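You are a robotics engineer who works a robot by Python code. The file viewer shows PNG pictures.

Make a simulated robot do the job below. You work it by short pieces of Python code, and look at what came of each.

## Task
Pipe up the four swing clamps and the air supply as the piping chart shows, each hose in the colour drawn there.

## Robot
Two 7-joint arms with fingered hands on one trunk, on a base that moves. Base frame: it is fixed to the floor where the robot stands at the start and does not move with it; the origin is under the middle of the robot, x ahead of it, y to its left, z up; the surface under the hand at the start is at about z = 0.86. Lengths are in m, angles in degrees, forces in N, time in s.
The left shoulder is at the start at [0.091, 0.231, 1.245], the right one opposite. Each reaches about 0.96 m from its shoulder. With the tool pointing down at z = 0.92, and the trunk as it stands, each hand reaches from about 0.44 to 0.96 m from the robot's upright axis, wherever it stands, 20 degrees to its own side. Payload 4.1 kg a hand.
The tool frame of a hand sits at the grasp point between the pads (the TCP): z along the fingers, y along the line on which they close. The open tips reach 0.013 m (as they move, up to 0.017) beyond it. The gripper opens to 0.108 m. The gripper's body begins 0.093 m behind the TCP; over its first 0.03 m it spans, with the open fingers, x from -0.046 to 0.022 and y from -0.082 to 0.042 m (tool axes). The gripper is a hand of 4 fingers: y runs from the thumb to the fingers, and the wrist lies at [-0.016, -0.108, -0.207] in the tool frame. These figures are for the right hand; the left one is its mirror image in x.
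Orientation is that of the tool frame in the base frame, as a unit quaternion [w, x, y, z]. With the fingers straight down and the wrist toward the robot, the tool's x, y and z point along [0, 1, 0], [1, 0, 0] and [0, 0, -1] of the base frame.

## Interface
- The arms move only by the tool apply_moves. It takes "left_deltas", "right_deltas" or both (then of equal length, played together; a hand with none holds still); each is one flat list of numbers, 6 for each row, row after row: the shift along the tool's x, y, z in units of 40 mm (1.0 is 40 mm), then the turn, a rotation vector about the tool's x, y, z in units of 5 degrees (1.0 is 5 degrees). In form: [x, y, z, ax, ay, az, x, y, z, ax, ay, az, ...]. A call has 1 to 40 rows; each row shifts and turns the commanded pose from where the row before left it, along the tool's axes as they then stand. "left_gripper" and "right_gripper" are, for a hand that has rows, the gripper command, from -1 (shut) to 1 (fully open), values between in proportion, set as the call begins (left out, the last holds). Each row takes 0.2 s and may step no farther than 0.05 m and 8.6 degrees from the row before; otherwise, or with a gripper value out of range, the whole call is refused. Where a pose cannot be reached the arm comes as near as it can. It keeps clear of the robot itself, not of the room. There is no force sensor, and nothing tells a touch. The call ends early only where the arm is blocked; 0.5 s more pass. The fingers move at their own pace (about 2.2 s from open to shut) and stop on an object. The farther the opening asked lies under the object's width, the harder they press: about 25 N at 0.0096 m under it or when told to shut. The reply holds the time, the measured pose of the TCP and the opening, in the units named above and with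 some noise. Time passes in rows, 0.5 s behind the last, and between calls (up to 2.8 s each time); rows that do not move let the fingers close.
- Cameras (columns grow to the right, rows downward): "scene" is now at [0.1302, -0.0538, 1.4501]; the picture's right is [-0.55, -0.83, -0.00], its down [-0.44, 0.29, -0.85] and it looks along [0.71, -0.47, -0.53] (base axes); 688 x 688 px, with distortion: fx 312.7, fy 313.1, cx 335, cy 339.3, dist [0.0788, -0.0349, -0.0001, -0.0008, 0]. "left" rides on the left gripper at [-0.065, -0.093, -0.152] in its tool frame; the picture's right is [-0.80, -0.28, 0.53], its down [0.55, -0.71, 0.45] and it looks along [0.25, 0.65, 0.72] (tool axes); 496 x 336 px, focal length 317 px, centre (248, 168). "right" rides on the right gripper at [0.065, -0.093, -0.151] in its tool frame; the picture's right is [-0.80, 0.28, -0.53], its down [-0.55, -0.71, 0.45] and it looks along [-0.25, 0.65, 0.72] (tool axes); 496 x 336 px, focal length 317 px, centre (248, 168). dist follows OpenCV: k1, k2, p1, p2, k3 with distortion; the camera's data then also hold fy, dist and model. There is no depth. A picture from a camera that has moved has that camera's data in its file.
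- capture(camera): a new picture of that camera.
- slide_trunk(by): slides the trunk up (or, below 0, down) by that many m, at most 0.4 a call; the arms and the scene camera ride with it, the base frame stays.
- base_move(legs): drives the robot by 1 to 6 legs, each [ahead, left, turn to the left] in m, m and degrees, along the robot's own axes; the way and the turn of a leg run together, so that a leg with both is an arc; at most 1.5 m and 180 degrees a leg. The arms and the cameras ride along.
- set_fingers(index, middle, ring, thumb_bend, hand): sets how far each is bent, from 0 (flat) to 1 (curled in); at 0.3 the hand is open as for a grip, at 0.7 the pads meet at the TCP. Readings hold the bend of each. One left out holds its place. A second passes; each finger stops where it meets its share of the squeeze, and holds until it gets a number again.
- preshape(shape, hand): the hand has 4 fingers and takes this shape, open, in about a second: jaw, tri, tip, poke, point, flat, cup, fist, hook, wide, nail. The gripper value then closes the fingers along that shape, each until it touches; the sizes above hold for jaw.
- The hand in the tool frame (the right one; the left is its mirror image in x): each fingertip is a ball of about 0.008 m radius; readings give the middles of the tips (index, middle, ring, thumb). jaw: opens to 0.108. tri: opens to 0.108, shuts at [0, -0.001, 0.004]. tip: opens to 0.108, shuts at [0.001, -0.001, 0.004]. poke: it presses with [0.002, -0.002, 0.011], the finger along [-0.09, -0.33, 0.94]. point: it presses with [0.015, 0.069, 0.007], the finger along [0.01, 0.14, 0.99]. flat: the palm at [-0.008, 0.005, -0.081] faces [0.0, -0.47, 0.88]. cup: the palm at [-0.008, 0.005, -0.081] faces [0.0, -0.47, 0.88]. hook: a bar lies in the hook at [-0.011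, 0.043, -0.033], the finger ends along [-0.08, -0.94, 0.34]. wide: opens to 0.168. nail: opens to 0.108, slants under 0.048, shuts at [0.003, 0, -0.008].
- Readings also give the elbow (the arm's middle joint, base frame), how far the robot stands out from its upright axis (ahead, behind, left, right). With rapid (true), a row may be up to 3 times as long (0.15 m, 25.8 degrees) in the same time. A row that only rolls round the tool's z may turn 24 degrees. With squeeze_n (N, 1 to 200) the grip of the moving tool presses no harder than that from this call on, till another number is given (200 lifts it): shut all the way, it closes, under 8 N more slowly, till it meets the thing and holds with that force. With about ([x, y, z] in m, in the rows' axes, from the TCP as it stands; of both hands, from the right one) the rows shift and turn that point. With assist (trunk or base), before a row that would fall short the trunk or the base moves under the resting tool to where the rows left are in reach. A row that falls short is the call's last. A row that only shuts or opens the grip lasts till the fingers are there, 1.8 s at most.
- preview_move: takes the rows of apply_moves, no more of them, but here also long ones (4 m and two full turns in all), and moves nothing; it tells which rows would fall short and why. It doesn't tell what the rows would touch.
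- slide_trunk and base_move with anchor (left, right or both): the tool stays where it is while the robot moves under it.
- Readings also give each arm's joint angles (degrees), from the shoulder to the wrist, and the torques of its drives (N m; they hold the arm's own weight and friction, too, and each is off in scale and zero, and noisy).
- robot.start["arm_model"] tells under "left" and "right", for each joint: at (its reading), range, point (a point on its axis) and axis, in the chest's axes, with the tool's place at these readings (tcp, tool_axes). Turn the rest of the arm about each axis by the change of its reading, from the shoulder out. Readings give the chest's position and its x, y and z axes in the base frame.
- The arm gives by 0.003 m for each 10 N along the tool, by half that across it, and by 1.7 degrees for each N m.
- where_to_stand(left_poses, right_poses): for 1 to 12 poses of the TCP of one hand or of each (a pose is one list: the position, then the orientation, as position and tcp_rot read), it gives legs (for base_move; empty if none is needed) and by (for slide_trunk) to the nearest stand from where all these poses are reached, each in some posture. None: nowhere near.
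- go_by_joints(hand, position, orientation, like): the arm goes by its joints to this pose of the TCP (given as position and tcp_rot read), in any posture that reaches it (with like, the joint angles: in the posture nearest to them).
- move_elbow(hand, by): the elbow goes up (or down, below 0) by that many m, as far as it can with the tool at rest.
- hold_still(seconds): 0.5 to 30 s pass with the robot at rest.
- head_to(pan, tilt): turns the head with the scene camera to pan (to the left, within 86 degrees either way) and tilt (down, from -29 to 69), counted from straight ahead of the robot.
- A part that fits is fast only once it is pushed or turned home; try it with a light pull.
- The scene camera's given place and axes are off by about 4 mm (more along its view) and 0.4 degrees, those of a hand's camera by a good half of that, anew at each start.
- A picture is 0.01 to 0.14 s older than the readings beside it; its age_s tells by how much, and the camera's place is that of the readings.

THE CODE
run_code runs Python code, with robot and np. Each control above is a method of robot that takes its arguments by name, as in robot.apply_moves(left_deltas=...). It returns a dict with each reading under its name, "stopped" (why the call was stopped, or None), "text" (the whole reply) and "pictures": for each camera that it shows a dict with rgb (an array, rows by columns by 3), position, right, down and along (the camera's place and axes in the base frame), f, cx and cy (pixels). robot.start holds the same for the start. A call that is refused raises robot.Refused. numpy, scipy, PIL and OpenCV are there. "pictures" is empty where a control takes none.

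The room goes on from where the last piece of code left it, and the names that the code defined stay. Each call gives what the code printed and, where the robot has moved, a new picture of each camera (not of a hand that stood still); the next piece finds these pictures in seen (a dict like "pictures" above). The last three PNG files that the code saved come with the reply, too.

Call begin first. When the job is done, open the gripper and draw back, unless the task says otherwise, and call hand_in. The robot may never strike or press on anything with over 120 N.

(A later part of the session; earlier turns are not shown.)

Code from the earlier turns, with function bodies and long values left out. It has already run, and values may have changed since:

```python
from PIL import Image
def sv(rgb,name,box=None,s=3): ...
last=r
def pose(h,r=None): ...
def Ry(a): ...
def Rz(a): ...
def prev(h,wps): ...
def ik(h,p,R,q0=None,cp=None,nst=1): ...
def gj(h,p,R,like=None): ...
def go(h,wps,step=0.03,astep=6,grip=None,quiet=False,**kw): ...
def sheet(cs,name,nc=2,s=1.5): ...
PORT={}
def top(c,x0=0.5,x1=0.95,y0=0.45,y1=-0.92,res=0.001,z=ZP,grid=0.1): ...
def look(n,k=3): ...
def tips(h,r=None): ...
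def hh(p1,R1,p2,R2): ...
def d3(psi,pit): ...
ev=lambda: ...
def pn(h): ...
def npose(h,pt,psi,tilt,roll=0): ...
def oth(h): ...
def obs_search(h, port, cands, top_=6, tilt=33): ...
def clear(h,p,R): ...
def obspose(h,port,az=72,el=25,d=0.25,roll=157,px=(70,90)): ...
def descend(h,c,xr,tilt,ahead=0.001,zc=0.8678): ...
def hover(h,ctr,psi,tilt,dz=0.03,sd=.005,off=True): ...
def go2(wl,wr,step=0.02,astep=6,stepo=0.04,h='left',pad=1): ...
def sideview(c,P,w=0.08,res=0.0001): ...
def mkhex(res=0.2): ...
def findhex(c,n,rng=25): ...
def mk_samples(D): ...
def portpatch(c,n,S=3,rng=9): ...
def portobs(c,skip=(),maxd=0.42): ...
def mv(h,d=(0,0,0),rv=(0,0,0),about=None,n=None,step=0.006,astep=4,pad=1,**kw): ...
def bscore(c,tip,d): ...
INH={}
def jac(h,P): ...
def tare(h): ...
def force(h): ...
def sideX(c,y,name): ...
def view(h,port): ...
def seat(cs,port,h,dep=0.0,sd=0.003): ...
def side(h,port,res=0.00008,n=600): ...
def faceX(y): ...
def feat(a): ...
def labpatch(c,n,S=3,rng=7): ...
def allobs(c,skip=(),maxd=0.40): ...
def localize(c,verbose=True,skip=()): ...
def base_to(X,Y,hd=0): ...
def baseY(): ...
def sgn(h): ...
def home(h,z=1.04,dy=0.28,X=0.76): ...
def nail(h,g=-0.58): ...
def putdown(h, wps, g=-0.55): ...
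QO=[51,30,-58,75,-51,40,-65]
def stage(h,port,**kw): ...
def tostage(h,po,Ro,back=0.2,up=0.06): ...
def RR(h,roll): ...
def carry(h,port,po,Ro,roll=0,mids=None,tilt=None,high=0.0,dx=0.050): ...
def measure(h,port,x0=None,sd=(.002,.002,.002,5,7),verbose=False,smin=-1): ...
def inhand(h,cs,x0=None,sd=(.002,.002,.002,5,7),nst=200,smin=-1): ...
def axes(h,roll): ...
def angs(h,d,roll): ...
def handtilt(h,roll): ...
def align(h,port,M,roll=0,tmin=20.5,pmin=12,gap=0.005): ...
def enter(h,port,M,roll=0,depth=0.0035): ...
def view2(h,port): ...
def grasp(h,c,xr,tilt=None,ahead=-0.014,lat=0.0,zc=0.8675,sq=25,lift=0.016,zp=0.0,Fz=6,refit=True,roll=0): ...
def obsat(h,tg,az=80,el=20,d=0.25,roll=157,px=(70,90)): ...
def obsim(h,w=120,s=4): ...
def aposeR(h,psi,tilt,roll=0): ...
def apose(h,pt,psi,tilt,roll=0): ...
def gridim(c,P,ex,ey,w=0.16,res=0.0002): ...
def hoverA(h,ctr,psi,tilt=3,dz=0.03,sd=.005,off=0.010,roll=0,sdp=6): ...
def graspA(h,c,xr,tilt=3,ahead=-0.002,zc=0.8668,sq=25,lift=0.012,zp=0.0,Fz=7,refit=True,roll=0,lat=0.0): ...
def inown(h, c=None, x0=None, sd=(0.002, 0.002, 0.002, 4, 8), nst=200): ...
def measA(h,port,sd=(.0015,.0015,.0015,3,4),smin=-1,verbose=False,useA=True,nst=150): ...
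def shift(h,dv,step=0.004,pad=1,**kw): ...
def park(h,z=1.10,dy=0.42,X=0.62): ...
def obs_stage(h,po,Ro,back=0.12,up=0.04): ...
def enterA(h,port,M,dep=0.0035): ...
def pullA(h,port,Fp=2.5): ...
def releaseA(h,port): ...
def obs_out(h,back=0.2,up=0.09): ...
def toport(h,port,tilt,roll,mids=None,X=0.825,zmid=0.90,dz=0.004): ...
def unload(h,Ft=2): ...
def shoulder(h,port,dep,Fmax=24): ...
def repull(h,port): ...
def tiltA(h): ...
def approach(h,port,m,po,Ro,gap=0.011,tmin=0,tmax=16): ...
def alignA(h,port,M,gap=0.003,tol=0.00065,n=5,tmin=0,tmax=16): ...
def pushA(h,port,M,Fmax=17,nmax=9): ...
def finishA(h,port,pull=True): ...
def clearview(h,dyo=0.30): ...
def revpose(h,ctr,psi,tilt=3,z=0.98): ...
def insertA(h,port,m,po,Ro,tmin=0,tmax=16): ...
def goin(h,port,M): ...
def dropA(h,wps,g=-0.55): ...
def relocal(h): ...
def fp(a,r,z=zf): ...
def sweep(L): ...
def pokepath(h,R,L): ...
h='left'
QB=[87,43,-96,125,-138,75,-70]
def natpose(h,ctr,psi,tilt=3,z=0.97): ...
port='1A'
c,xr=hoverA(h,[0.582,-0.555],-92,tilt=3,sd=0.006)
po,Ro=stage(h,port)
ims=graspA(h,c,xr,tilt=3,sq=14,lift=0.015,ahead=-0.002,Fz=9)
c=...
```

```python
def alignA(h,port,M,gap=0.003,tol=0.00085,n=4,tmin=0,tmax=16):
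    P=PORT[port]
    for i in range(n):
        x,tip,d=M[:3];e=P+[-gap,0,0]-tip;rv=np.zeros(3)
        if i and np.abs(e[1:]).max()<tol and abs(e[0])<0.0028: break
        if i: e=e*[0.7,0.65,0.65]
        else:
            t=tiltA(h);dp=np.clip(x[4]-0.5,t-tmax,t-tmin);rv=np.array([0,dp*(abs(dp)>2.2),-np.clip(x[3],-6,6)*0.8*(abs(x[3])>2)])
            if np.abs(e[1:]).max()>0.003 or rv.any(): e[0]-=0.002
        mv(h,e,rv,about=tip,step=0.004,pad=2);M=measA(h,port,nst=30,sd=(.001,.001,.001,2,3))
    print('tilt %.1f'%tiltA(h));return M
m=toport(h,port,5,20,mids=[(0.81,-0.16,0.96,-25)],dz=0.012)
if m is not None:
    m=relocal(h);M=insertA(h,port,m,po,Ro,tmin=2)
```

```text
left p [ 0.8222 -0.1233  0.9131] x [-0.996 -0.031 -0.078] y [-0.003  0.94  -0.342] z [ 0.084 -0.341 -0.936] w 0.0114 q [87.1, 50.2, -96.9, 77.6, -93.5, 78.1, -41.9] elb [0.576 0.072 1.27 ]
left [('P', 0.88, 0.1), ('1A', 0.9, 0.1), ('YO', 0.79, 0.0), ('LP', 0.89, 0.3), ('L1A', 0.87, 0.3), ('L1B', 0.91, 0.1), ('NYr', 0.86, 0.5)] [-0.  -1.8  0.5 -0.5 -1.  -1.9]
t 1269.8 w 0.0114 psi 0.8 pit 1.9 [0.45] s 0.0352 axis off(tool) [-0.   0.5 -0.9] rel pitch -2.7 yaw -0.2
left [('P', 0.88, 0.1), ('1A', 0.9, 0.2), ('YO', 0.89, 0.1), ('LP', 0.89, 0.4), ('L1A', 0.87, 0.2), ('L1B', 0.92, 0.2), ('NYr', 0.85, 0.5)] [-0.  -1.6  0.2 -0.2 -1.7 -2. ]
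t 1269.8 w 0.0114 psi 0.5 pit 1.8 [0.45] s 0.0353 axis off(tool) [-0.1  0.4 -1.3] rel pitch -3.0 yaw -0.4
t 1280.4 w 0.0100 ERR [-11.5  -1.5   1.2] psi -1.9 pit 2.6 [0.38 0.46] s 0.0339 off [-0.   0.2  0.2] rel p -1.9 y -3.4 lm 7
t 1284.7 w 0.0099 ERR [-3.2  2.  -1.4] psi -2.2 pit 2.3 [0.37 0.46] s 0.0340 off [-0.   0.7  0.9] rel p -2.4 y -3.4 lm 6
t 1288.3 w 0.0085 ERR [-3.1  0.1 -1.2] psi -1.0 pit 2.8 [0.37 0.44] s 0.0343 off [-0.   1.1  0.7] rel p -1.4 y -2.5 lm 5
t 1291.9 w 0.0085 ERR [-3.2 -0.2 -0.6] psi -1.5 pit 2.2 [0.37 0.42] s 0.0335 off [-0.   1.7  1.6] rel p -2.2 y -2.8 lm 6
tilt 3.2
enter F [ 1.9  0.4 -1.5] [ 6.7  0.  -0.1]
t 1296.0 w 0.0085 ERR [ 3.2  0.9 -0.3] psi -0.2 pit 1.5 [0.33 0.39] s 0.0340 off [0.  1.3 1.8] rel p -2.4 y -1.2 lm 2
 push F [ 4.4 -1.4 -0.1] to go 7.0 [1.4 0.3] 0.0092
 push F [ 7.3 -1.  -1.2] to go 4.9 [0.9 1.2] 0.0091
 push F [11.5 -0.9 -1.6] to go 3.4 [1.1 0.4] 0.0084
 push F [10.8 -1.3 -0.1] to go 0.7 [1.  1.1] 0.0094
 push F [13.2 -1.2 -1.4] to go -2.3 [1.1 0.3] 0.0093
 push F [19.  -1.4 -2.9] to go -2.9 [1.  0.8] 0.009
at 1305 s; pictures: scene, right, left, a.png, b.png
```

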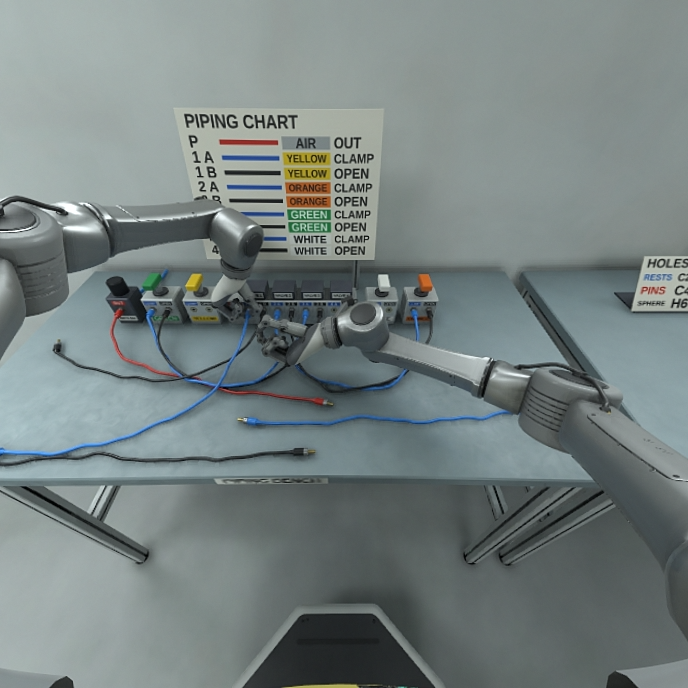

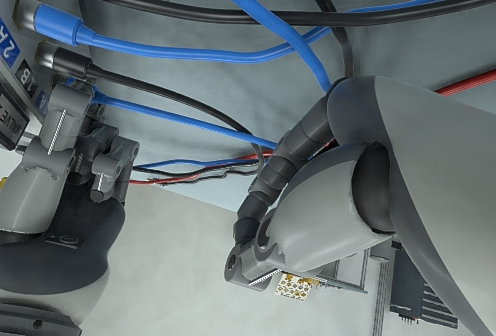

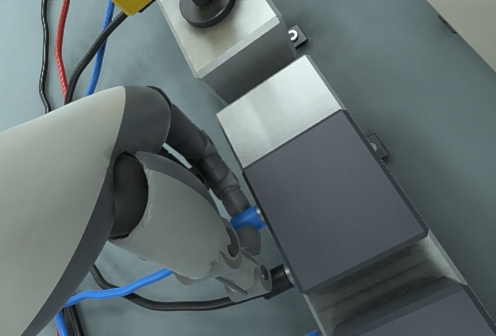

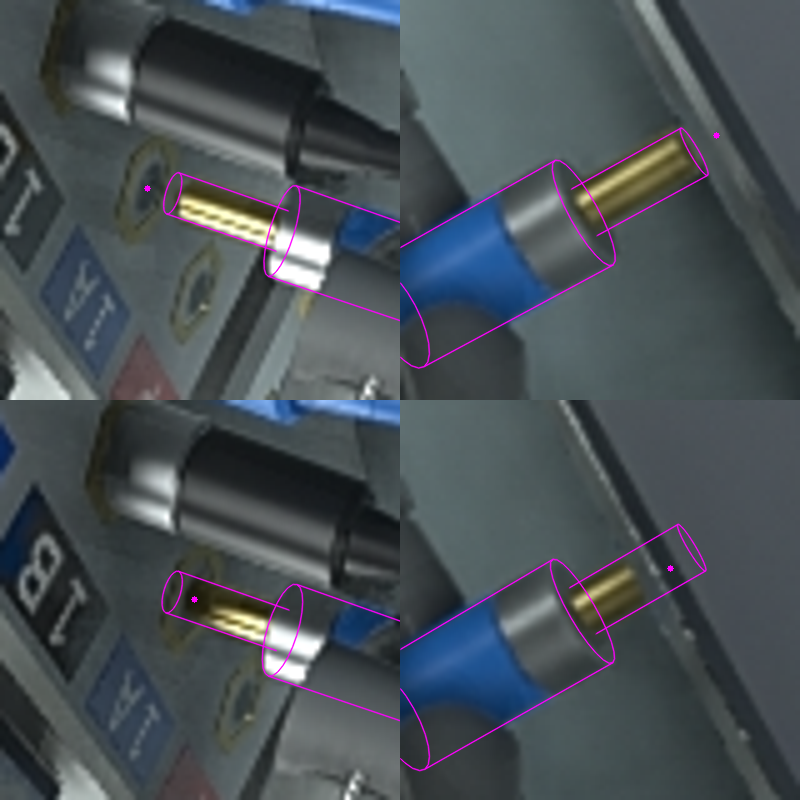

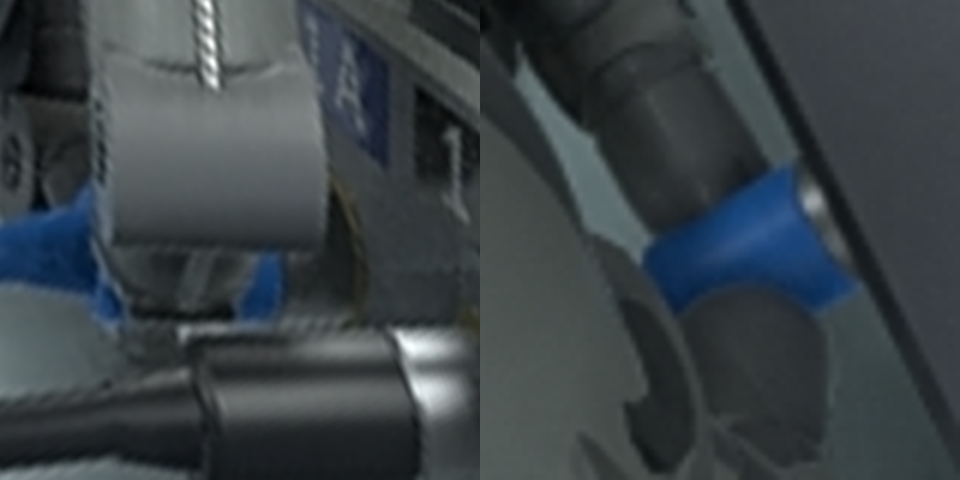

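```python
finishA(h,port);im1=np.array(Image.open('a.png'))
go('right',[(np.array([0.76,-0.45,1.08]),None),(np.array([0.76,-0.60,1.10]),None)],step=0.04,quiet=True)
go(h,[(pose(h)[0]+[-0.04,0,0.04],None)],quiet=True)
port='P';nail(h)
c,xr=hoverA(h,[0.666,-0.305],-100,tilt=8,sd=0.005,sdp=8)
po,Ro=stage(h,port)
sv(im1,'c.png',s=1);sv(top(c,x0=0.58,x1=0.76,y0=-0.18,y1=-0.44,res=0.0003,grid=0.02),'b.png',s=1)
```

```text
pull F [ 9.2 -1.7 -1.4] [-1.  -0.2  0.8]
 pull F [-0.3 -1.5 -1. ] [-1.5 -0.2  0.8]
 pull F [-7.1 -1.1 -0.3] [-2.1 -0.4  0.2]
held True
left w 0.0206 [-0.0019, 0.0191, -0.0087] [-0.0011, -0.018, -0.0088] [0.71, 0.95, 0.97, 0.3]
gap -0.7 mm psi 0.3 pit 0.6 [0.44] [-16.5  -0.1  -0.4]
left w 0.0234 [-0.0027, 0.0195, -0.0081] [0.0, -0.0202, -0.009] [0.7, 0.93, 0.95, 0.3]
left p [ 0.6567 -0.3009  0.8889] x [ 0.172  0.975 -0.139] y [ 0.985 -0.174 -0.001] z [-0.025 -0.137 -0.99 ] w 0.0234 q [89.2, 45.8, -98.9, 121.8, -139.0, 60.5, -73.7] elb [0.586 0.043 1.273]
[   0.6687   -0.3065    0.868  -104.0727    0.    ] [np.float64(0.39)]
obs [ 0.7745 -0.1382  0.9741] [0.023 0.05  0.132] (np.float64(0.0), array([ 53.,  21., -64.,  70., -51.,  34., -66.]), np.float64(44.0)) 0.078
at 1330 s; pictures: scene, right, left, a.png, c.png, b.png
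```

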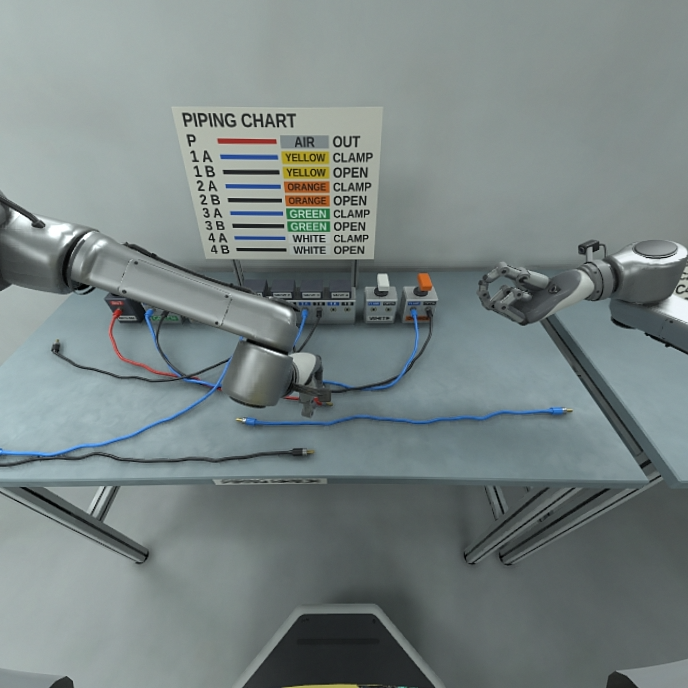

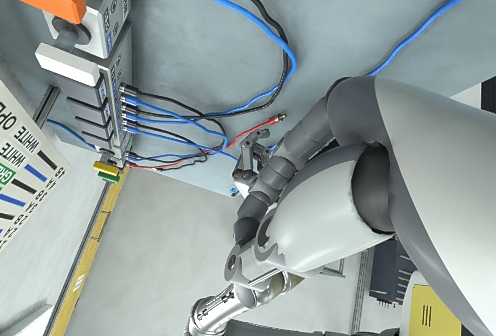

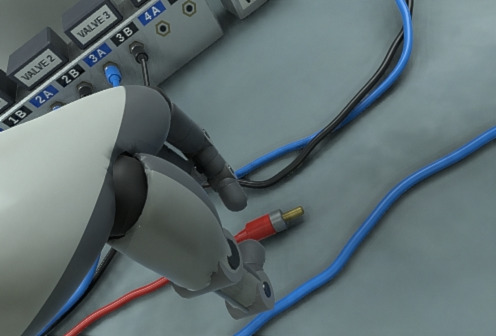

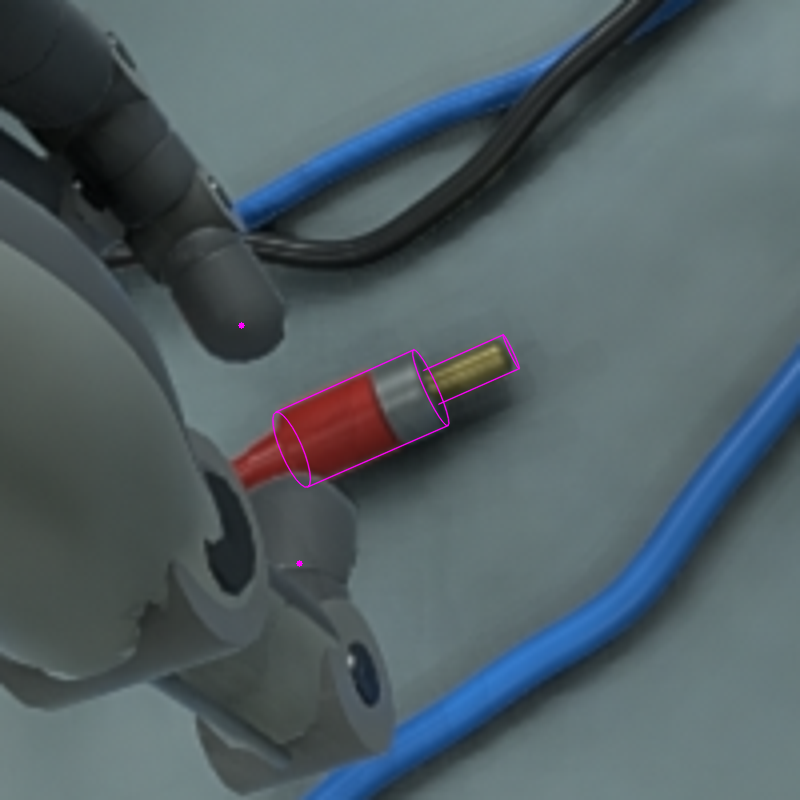

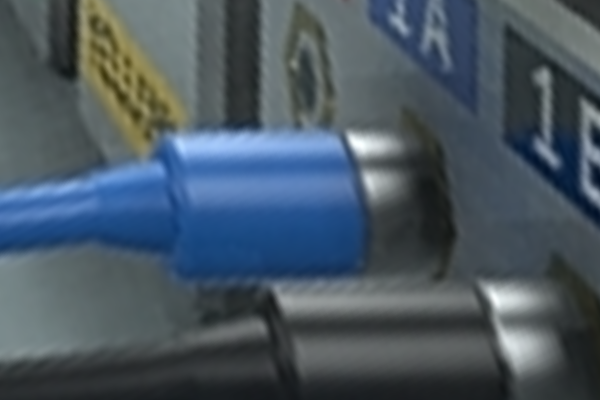

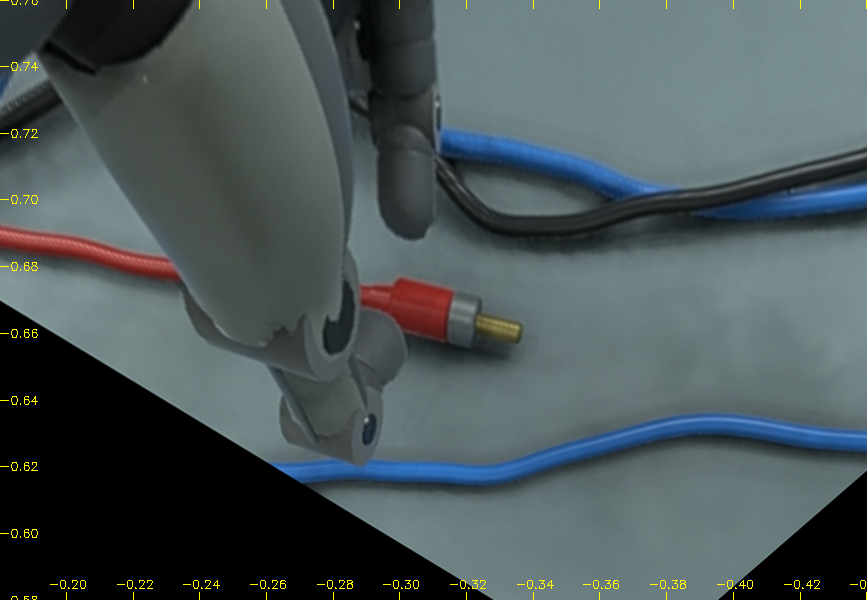

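```python
print(prev(h,[apose(h,[0.668,-0.305,0.87],-104,8),apose(h,[0.70,-0.24,0.93],-75,9,6),apose(h,[0.78,-0.12,0.955],-25,10,13),apose(h,[0.825,-0.084,0.92],0,11,20),apose(h,[0.90,-0.084,0.911],0,11,20)])['text'])
ims=graspA(h,c,xr,tilt=8,sq=14,lift=0.015,ahead=-0.002,lat=-0.001,Fz=9)
sheet(ims,'a.png',4,1)
if last[h+'_grip_width']>0.008: m=toport(h,port,11,20,mids=[(0.70,-0.24,0.93,-75),(0.78,-0.12,0.955,-25)],X=0.83,dz=0.012)
```

```text
every row is in reach
left fingertips at the last pose, as now bent (base frame): [[0.818, -0.383, 0.904], [0.796, -0.383, 0.949], [0.779, -0.378, 0.956], [0.803, -0.416, 0.918]]
refit [-0.2  0.2  0. ] [np.float64(0.37)]
F [-0.6  1.1 -5.3] [ 0.6693 -0.3026  0.8682]
F [-1.1  2.  -8.3] [ 0.6689 -0.3019  0.8686]
F [  0.4  -0.3 -11.3] [ 0.6678 -0.3009  0.8687]
left w 0.0157 [-0.0032, 0.0136, -0.0093] [-0.0013, -0.0123, -0.0097] [0.72, 0.96, 0.97, 0.31]
[ 0.6703 -0.3024  0.8585] idx [ 0.6814 -0.3075  0.8673] th [ 0.6582 -0.3003  0.8693] w 0.0129 [-0.0035, 0.0121, -0.0083] [-0.0025, -0.0122, -0.0106] [15.5  3.6  5.   0.7 -0.   0.6  0. ]
[ 0.6683 -0.3007  0.8698] idx [ 0.6808 -0.306   0.8782] th [ 0.6552 -0.297   0.8791] w 0.011 [-0.0033, 0.0134, -0.008] [-0.001, -0.0136, -0.0093] [20.1  4.5  7.5  0.5 -0.2  0.2  0.1]
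left p [ 0.8286 -0.0871  0.9143] x [-0.982 -0.067 -0.175] y [-0.004  0.941 -0.337] z [ 0.187 -0.33  -0.925] w 0.0118 q [84.0, 55.1, -92.9, 81.5, -100.4, 77.0, -38.4] elb [0.558 0.099 1.267]
left [('P', 0.95, 0.2), ('YC', 0.88, 0.1), ('YO', 0.92, 0.1), ('LP', 0.94, 0.1), ('L1A', 0.92, 0.1), ('LYO', 0.87, 0.2), ('NYl', 0.87, 0.2), ('NYr', 0.88, 0.3)] [ 0.1 -1.8 -0.   0.8 -1.7 -1.8]
t 1347.8 w 0.0118 psi 9.9 pit 12.0 [0.47] s 0.0336 axis off(tool) [ 0.1  0.3 -0.8] rel pitch 3.8 yaw 4.8
at 1348 s; pictures: scene, left, a.png, b.png
```

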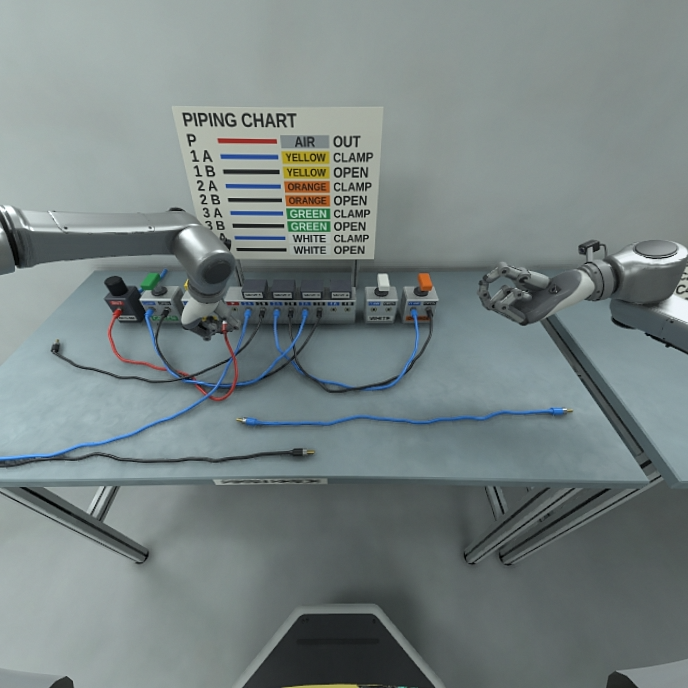

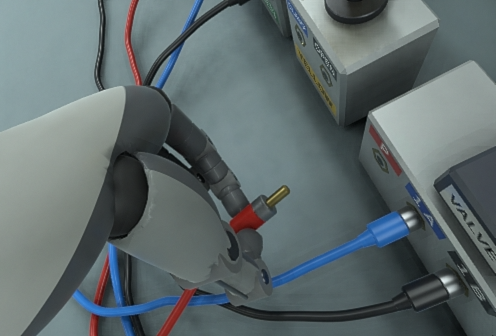

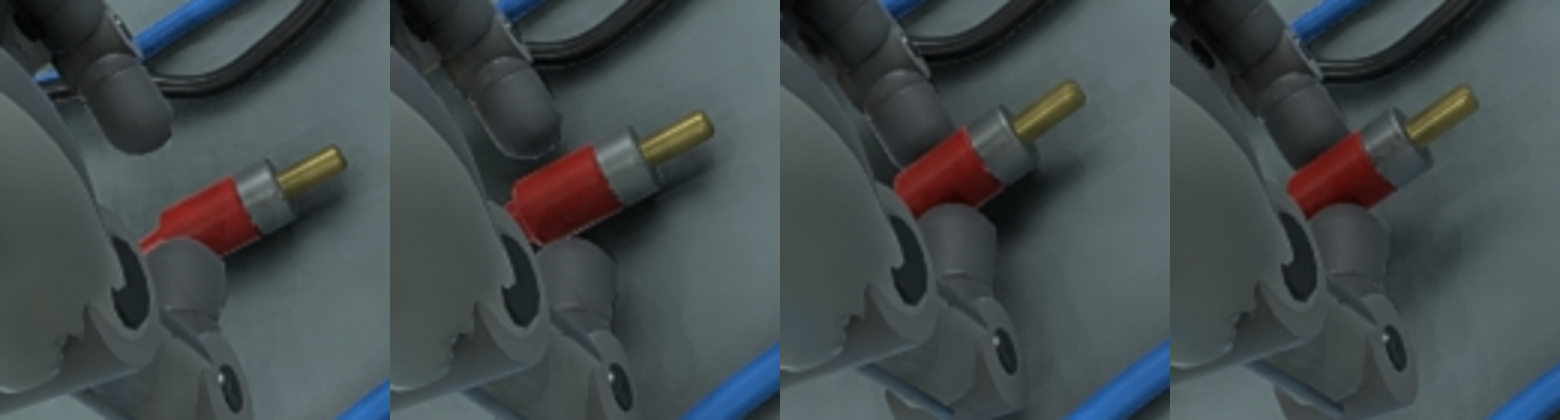

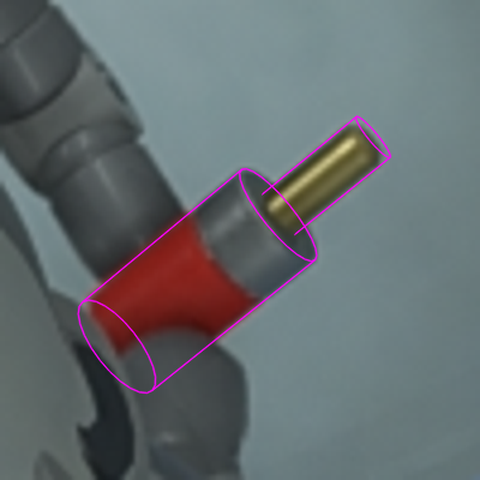

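```python
m=relocal(h);x,tip,d=m[:3];P=PORT[port]
obs_stage(h,po,Ro,back=0.12,up=0.04)
p,R=pose(h);dR=Ry(tiltA(h)-5)@Rz(-4);tgt=P+[-0.011,0,0.001]
r=go2([(tgt+dR@(p-tip),dR@R)],[(po+[0,-0.04,0.01],Ro),(po,Ro)],h='left',step=0.015,pad=2)
M=measA(h,port,sd=(.0015,.0015,.002,3,4));im0=M[3]
for i in range(3):
    e=P+[-0.003,0,0]-M[1]
    if i and np.abs(e[1:]).max()<0.0008: break
    shift(h,e*(1 if i==0 else 0.7),pad=2);M=measA(h,port,nst=30,sd=(.001,.001,.001,2,3))
sheet([im0,M[3]],'a.png',1,1.1)
```

```text
left [('P', 0.94, 0.2), ('YC', 0.86, 0.1), ('YO', 0.91, 0.1), ('LP', 0.93, 0.1), ('L1A', 0.92, 0.1), ('LYO', 0.81, 0.2), ('NYl', 0.86, 0.2), ('NYr', 0.89, 0.4)] [-0.1 -1.8 -0.1  0.7 -1.8 -1.8]
t 1347.8 w 0.0118 psi 10.6 pit 11.7 [0.46] s 0.0335 axis off(tool) [ 0.1  0.1 -1. ] rel pitch 3.8 yaw 5.6
t 1358.2 w 0.0105 ERR [-10.7   2.8   3. ] psi 7.9 pit 9.5 [0.38 0.29] s 0.0339 off [ 0.1  0.5 -0.6] rel p 6.7 y 5.8 lm 6
t 1362.2 w 0.0105 ERR [-3.4 -1.  -1.9] psi 8.2 pit 9.4 [0.35 0.42] s 0.0336 off [0.1 0.8 0.2] rel p 7.0 y 6.0 lm 2
t 1365.7 w 0.0105 ERR [-2.6  0.6 -0.2] psi 8.9 pit 10.3 [0.35 0.39] s 0.0336 off [-0.   0.8  0.8] rel p 8.0 y 6.3 lm 2
at 1367 s; pictures: scene, right, left, a.png
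```

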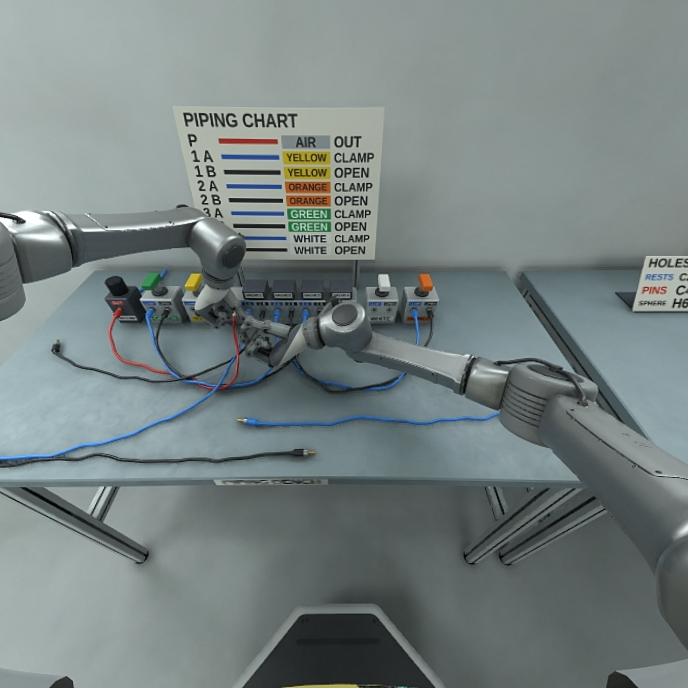

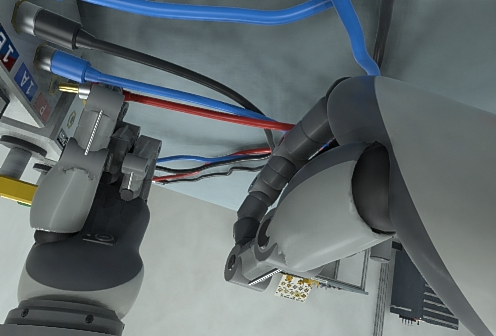

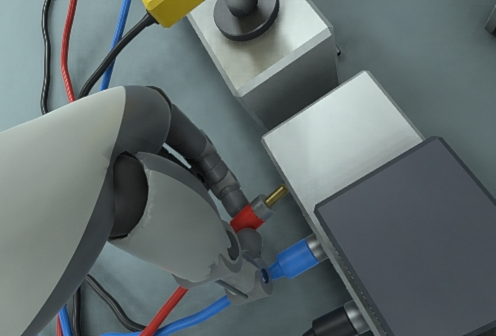

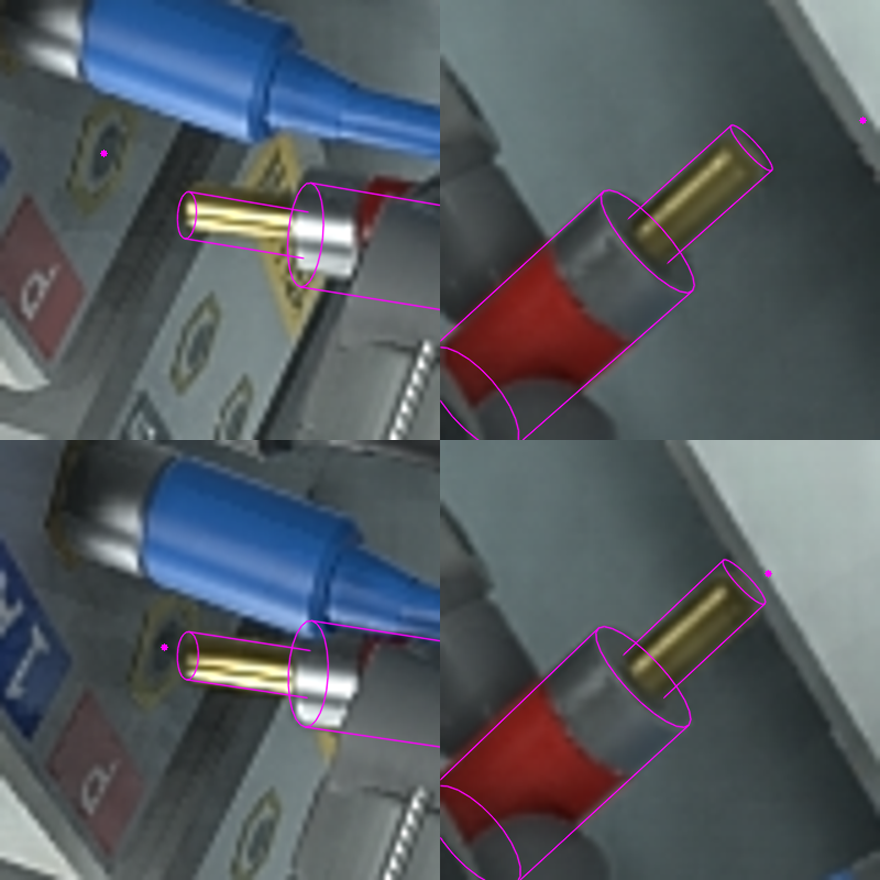

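```python
tare(h);x,tip,d=M[:3];e=P+[0.0032,-0.0003,-0.0002]-tip
shift(h,e,step=0.0025,pad=0);F=force(h);print('enter',F,(sum(tips(h))/2-P)*1000)
if F[0]<6:
    for i in range(3):
        shift(h,[0.0012,0.0018,0.0021],step=0.003,pad=0,squeeze_n=11);F=force(h);print('level',F,(sum(tips(h))/2-P)*1000,last[h+'_grip_width'])
        if np.abs(F).max()>9: break
INH[h]=(INH[h][0],pose(h)[1].T@d3(3,3))
M=measA(h,port,nst=80,smin=0,sd=(.0015,.001,.001,4,4));sv(M[3],'a.png',s=1.2)
```

```text
enter [ 1.7 -0.8  0.8] [-32.4654  -5.5804  -7.3802]
level [4.2 0.1 0.7] [-32.101   -4.8266  -6.123 ] 0.0095
level [5.  0.9 2. ] [-29.4016  -2.416   -4.0146] 0.0094
level [3.6 0.9 1.4] [-27.6513  -1.5794  -2.3907] 0.0096
t 1372.7 w 0.0096 ERR [ 6.8  2.2 -1. ] psi 4.7 pit -1.3 [0.35 0.36] s 0.0317 off [0.2 1.5 1. ] rel p -4.3 y 6.4 lm 1
at 1374 s; pictures: scene, left, a.png
```

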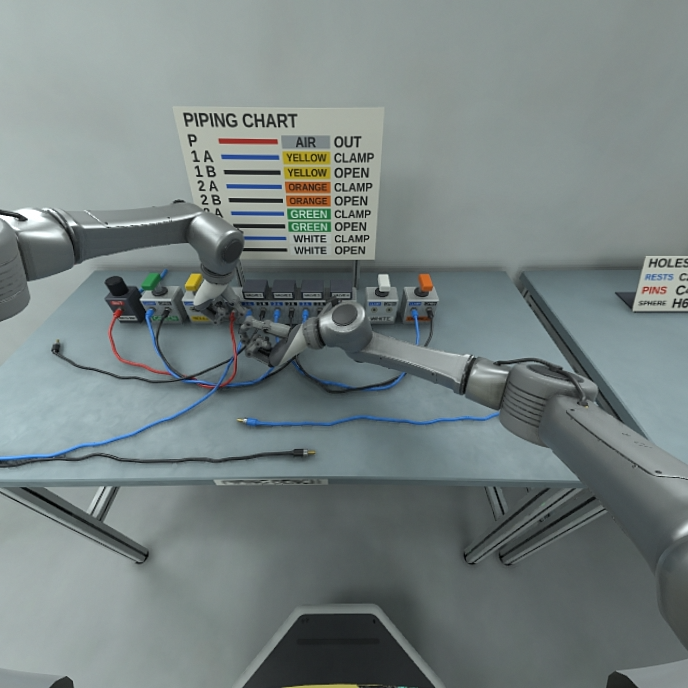

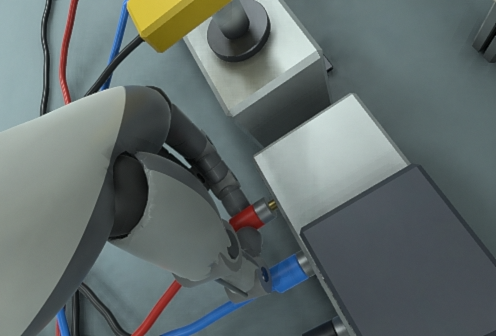

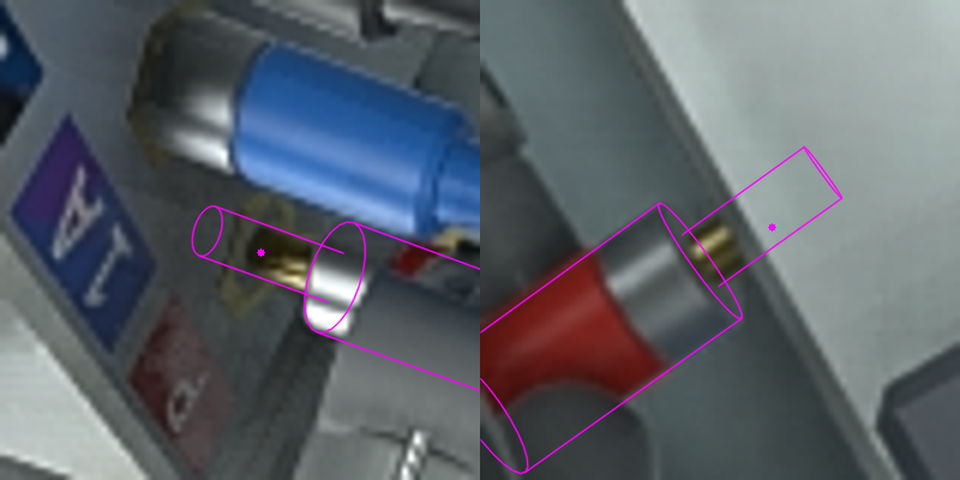

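```python
R=pose(h)[1];ax=R[:,1]*np.sign(R[1,1])
mv(h,[0.001,0.0018,0],-ax*6,step=0.003,astep=3,pad=0);print(force(h),tiltA(h),(sum(tips(h))/2-P)*1000)
mid=sum(tips(h))/2
pushA(h,port,(None,mid+np.array([0.0335,0,0]),np.array([1.,0,0])),nmax=6);sv(view2(h,port),'b.png',s=1.2)
```

```text
[3.2 1.2 0.7] 10.666947225830949 [-27.7187   1.2662  -1.1114]
 push F [6.1 1.2 1. ] to go 6.8 [ 1.4 -0.9] 0.01
 push F [10.4  1.6  1.5] to go 5.5 [1.9 0.6] 0.0102
 push F [12.   2.4  0.8] to go 2.6 [ 1.1 -0.3] 0.0103
 push F [15.   2.1 -1.2] to go 0.3 [ 1.4 -1.1] 0.0103
 push F [19.6  2.4  0.4] to go -0.6 [ 1.2 -0.5] 0.0102
at 1382 s; pictures: scene, left, b.png
```

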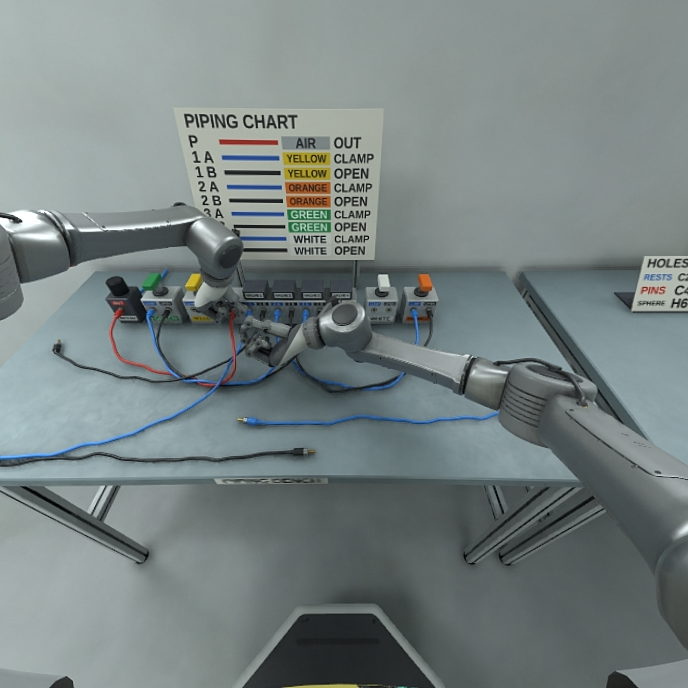

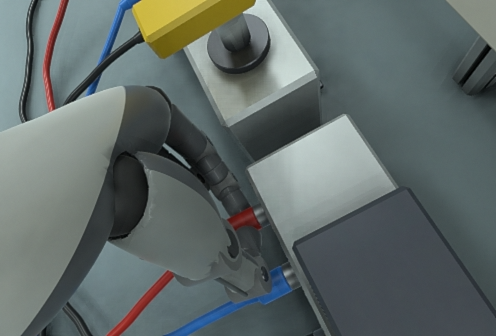

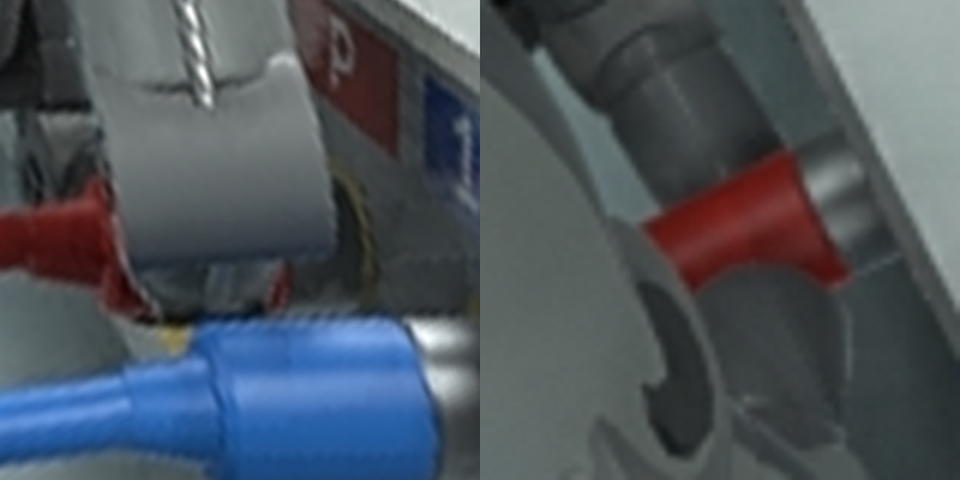

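```python
finishA(h,port);c=clearview(h,dyo=0.22)
base_to(0.15,0.13);c=look('scene');Image.fromarray(top(c)).save('b.png')
```

```text
pull F [10.9  1.7 -0.3] [-0.2 -0.2 -0.1]
 pull F [0.5 1.8 0.3] [-1.2  0.4 -1. ]
 pull F [-4.2  1.7 -0.1] [-1.7  0.4 -1.2]
held True
left w 0.0203 [-0.0036, 0.0179, -0.0084] [-0.0008, -0.0167, -0.0093] [0.71, 0.95, 0.98, 0.31]
gap -0.2 mm psi 0.2 pit -0.3 [0.48] [-17.   -0.1  -0.1]
!! off by 0.0044 0 ["left joints allow a turn about the tool's z of: [90.0, -360.0]"]
left p [0.7197 0.0106 1.0811] x [0.409 0.906 0.106] y [ 0.875 -0.423  0.235] z [ 0.258 -0.004 -0.966] w 0.0195 q [22.8, 90.7, -21.5, 134.2, 58.5, -47.2, 36.5] elb [0.298 0.271 1.229]
base [0.1483 0.1364] 0.1
at 1410 s; pictures: scene, right, left, a.png, b.png
```

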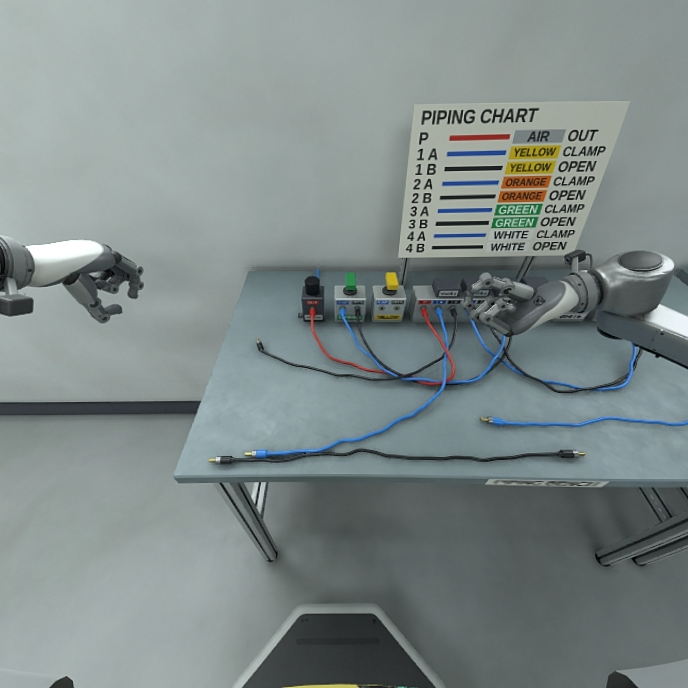

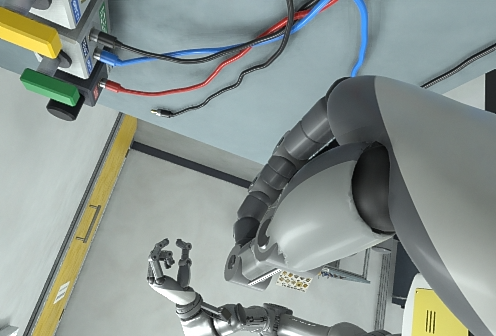

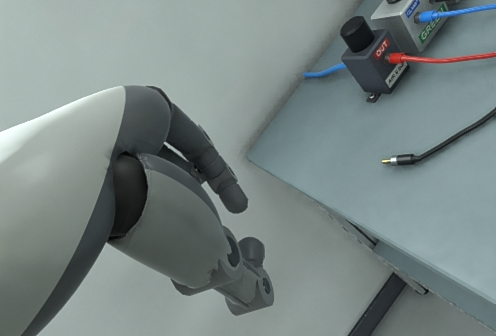

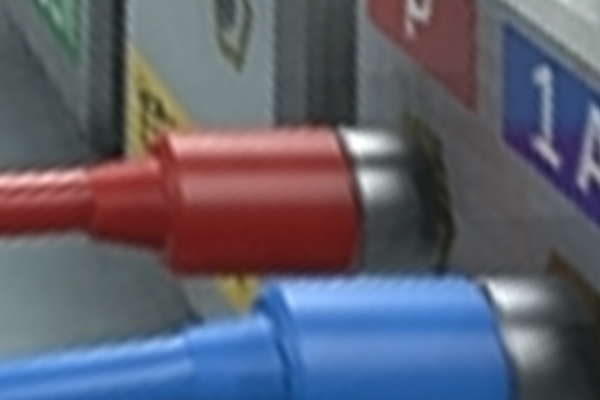

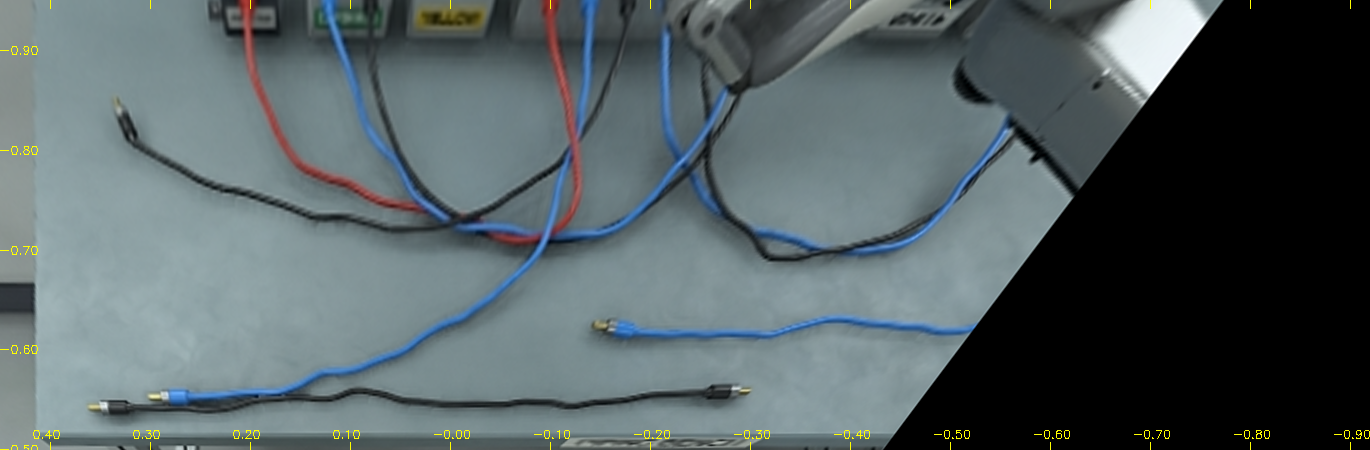

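```python
base_to(0.15,-0.20)
h='right';port='4A'
natpose(h,[0.66,-0.25],90,z=1.0);nail(h)
c,xr=hoverA(h,[0.622,-0.172],80,tilt=3,sd=0.006,sdp=8)
po,Ro=stage(h,port)
if c is not None: print(prev(h,[apose(h,[0.622,-0.172,0.87],80,3),apose(h,[0.69,-0.25,0.93],55,4,7),apose(h,[0.78,-0.33,0.945],15,4,14),apose(h,[0.825,-0.336,0.917],0,5,20),apose(h,[0.90,-0.336,0.911],0,3,20)])['text'])
```

```text
base [ 0.1512 -0.1978] 0.2
(np.float64(0.0), array([ 101.,   48.,  -95.,  124., -121.,   72.,  -73.]), np.float64(20.0), array([ 0.58, -0.57,  1.35])) 0.278
right p [ 0.6603 -0.2514  0.991 ] x [-0.001  0.999  0.049] y [1.    0.    0.002] z [ 0.002  0.049 -0.999] w 0.0001 q [100.2, 48.6, -92.7, 124.5, -121.4, 73.9, -73.3] elb [ 0.586 -0.576  1.346]
right w 0.0246 [0.0023, 0.0202, -0.009] [-0.0002, -0.0193, -0.0086] [0.7, 0.93, 0.95, 0.3]
right p [ 0.6122 -0.1725  0.8902] x [0.171 0.984 0.055] y [ 0.985 -0.171 -0.003] z [ 0.006  0.055 -0.998] w 0.025 q [94.1, 24.7, -96.6, 118.1, -128.0, 86.8, -49.1] elb [ 0.628 -0.44   1.263]
[ 0.6221 -0.1758  0.868  81.413   0.    ] [np.float64(0.37)]
obs [ 0.7708 -0.2862  0.9751] [0.025 0.053 0.134] (np.float64(0.0), array([ 46.,  33., -57.,  80., -53.,  42., -65.]), np.float64(56.0)) 0.073
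every row is in reach
right fingertips at the last pose, as now bent (base frame): [[0.713, -0.654, 0.904], [0.703, -0.641, 0.952], [0.687, -0.634, 0.96], [0.724, -0.618, 0.918]]
at 1423 s; pictures: scene, right, left, a.png
```

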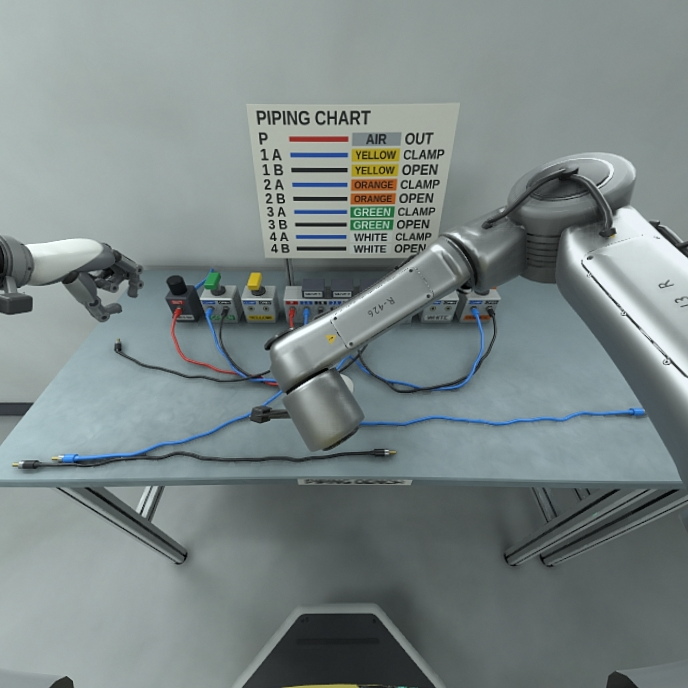

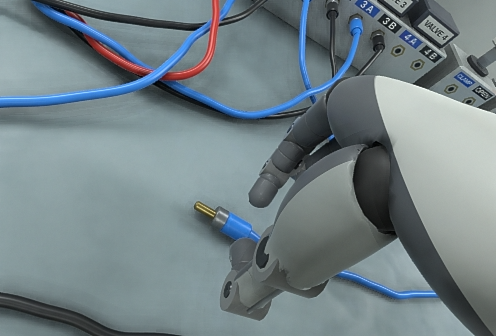

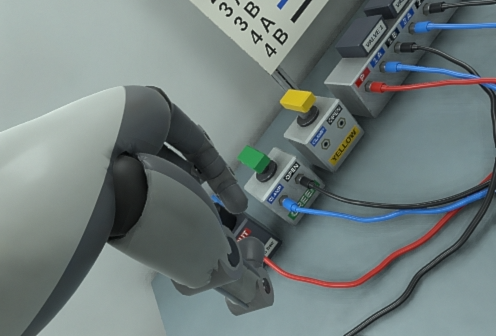

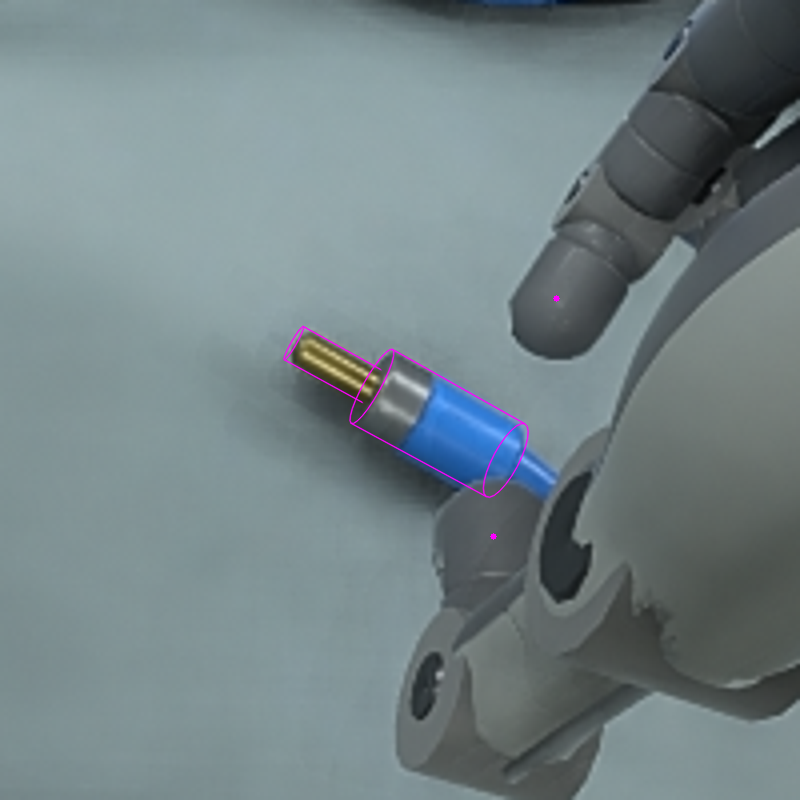

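```python
obs_stage(h,po,Ro,back=0.38,up=0.10)
c=look(h)
ims=graspA(h,c,xr,tilt=3,sq=14,lift=0.015,ahead=-0.002,Fz=8)
sheet(ims,'a.png',4,1)
if last[h+'_grip_width']>0.008: m=toport(h,port,6,20,mids=[(0.71,-0.20,0.94,55),(0.81,-0.29,0.96,20)],X=0.835,dz=0.010)
```

```text
left p [0.7605 0.0943 1.0758] x [-0.969 -0.083  0.233] y [-0.192 -0.339 -0.921] z [ 0.156 -0.937  0.313] w 0.0195 q [36.4, 69.9, -44.3, 77.7, -27.3, 75.5, -83.2] elb [0.4   0.373 1.125]
left w 0.0001 [-0.0042, 0.0061, -0.0075] [-0.0029, -0.0062, -0.0086] [0.74, 0.95, 0.97, 0.3]
refit [0.8 1.  0. ] [np.float64(0.38)]
F [-1.1 -0.5 -4.5] [ 0.6206 -0.1781  0.8674]
F [-0.4 -0.4 -8. ] [ 0.6202 -0.1776  0.8671]
F [ -0.4   0.6 -11.9] [ 0.6202 -0.1776  0.8671]
right w 0.0181 [0.0025, 0.0141, -0.0101] [0.0009, -0.0142, -0.0099] [0.72, 0.98, 1.0, 0.31]
[ 0.6216 -0.1798  0.8562] idx [ 0.6337 -0.1791  0.8667] th [ 0.6093 -0.1773  0.867 ] w 0.0164 [0.003, 0.0119, -0.0103] [0.0012, -0.0125, -0.0108] [16.8  5.6  4.9  0.3  0.7 -0.5 -0.3]
[ 0.6226 -0.18    0.8695] idx [ 0.6352 -0.1793  0.8781] th [ 0.6113 -0.1774  0.8793] w 0.0129 [0.0029, 0.0125, -0.0084] [0.0014, -0.0115, -0.0098] [20.5  6.7  7.4 -0.3  0.4  0.  -0.2]
right p [ 0.8332 -0.334   0.9129] x [ 0.995 -0.036  0.096] y [-0.002 -0.941 -0.339] z [ 0.103  0.337 -0.936] w 0.0129 q [83.8, 41.4, -86.4, 74.5, -99.5, 86.6, -35.6] elb [ 0.605 -0.565  1.234]
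right [('4A', 0.87, 0.0), ('4B', 0.88, 0.2), ('WC', 0.74, 0.1), ('L3B', 0.87, 0.3), ('L4A', 0.86, 0.4), ('L4B', 0.87, 0.4), ('NWl', 0.85, 0.4)] [-0.1 -2.2 -0.1 -0.2  0.5  0.5]
t 1438.9 w 0.0129 psi 0.5 pit 4.8 [0.48] s 0.0347 axis off(tool) [-0.  -0.   0.8] rel pitch -1.6 yaw -2.2
at 1439 s; pictures: scene, right, left, a.png, b.png
```

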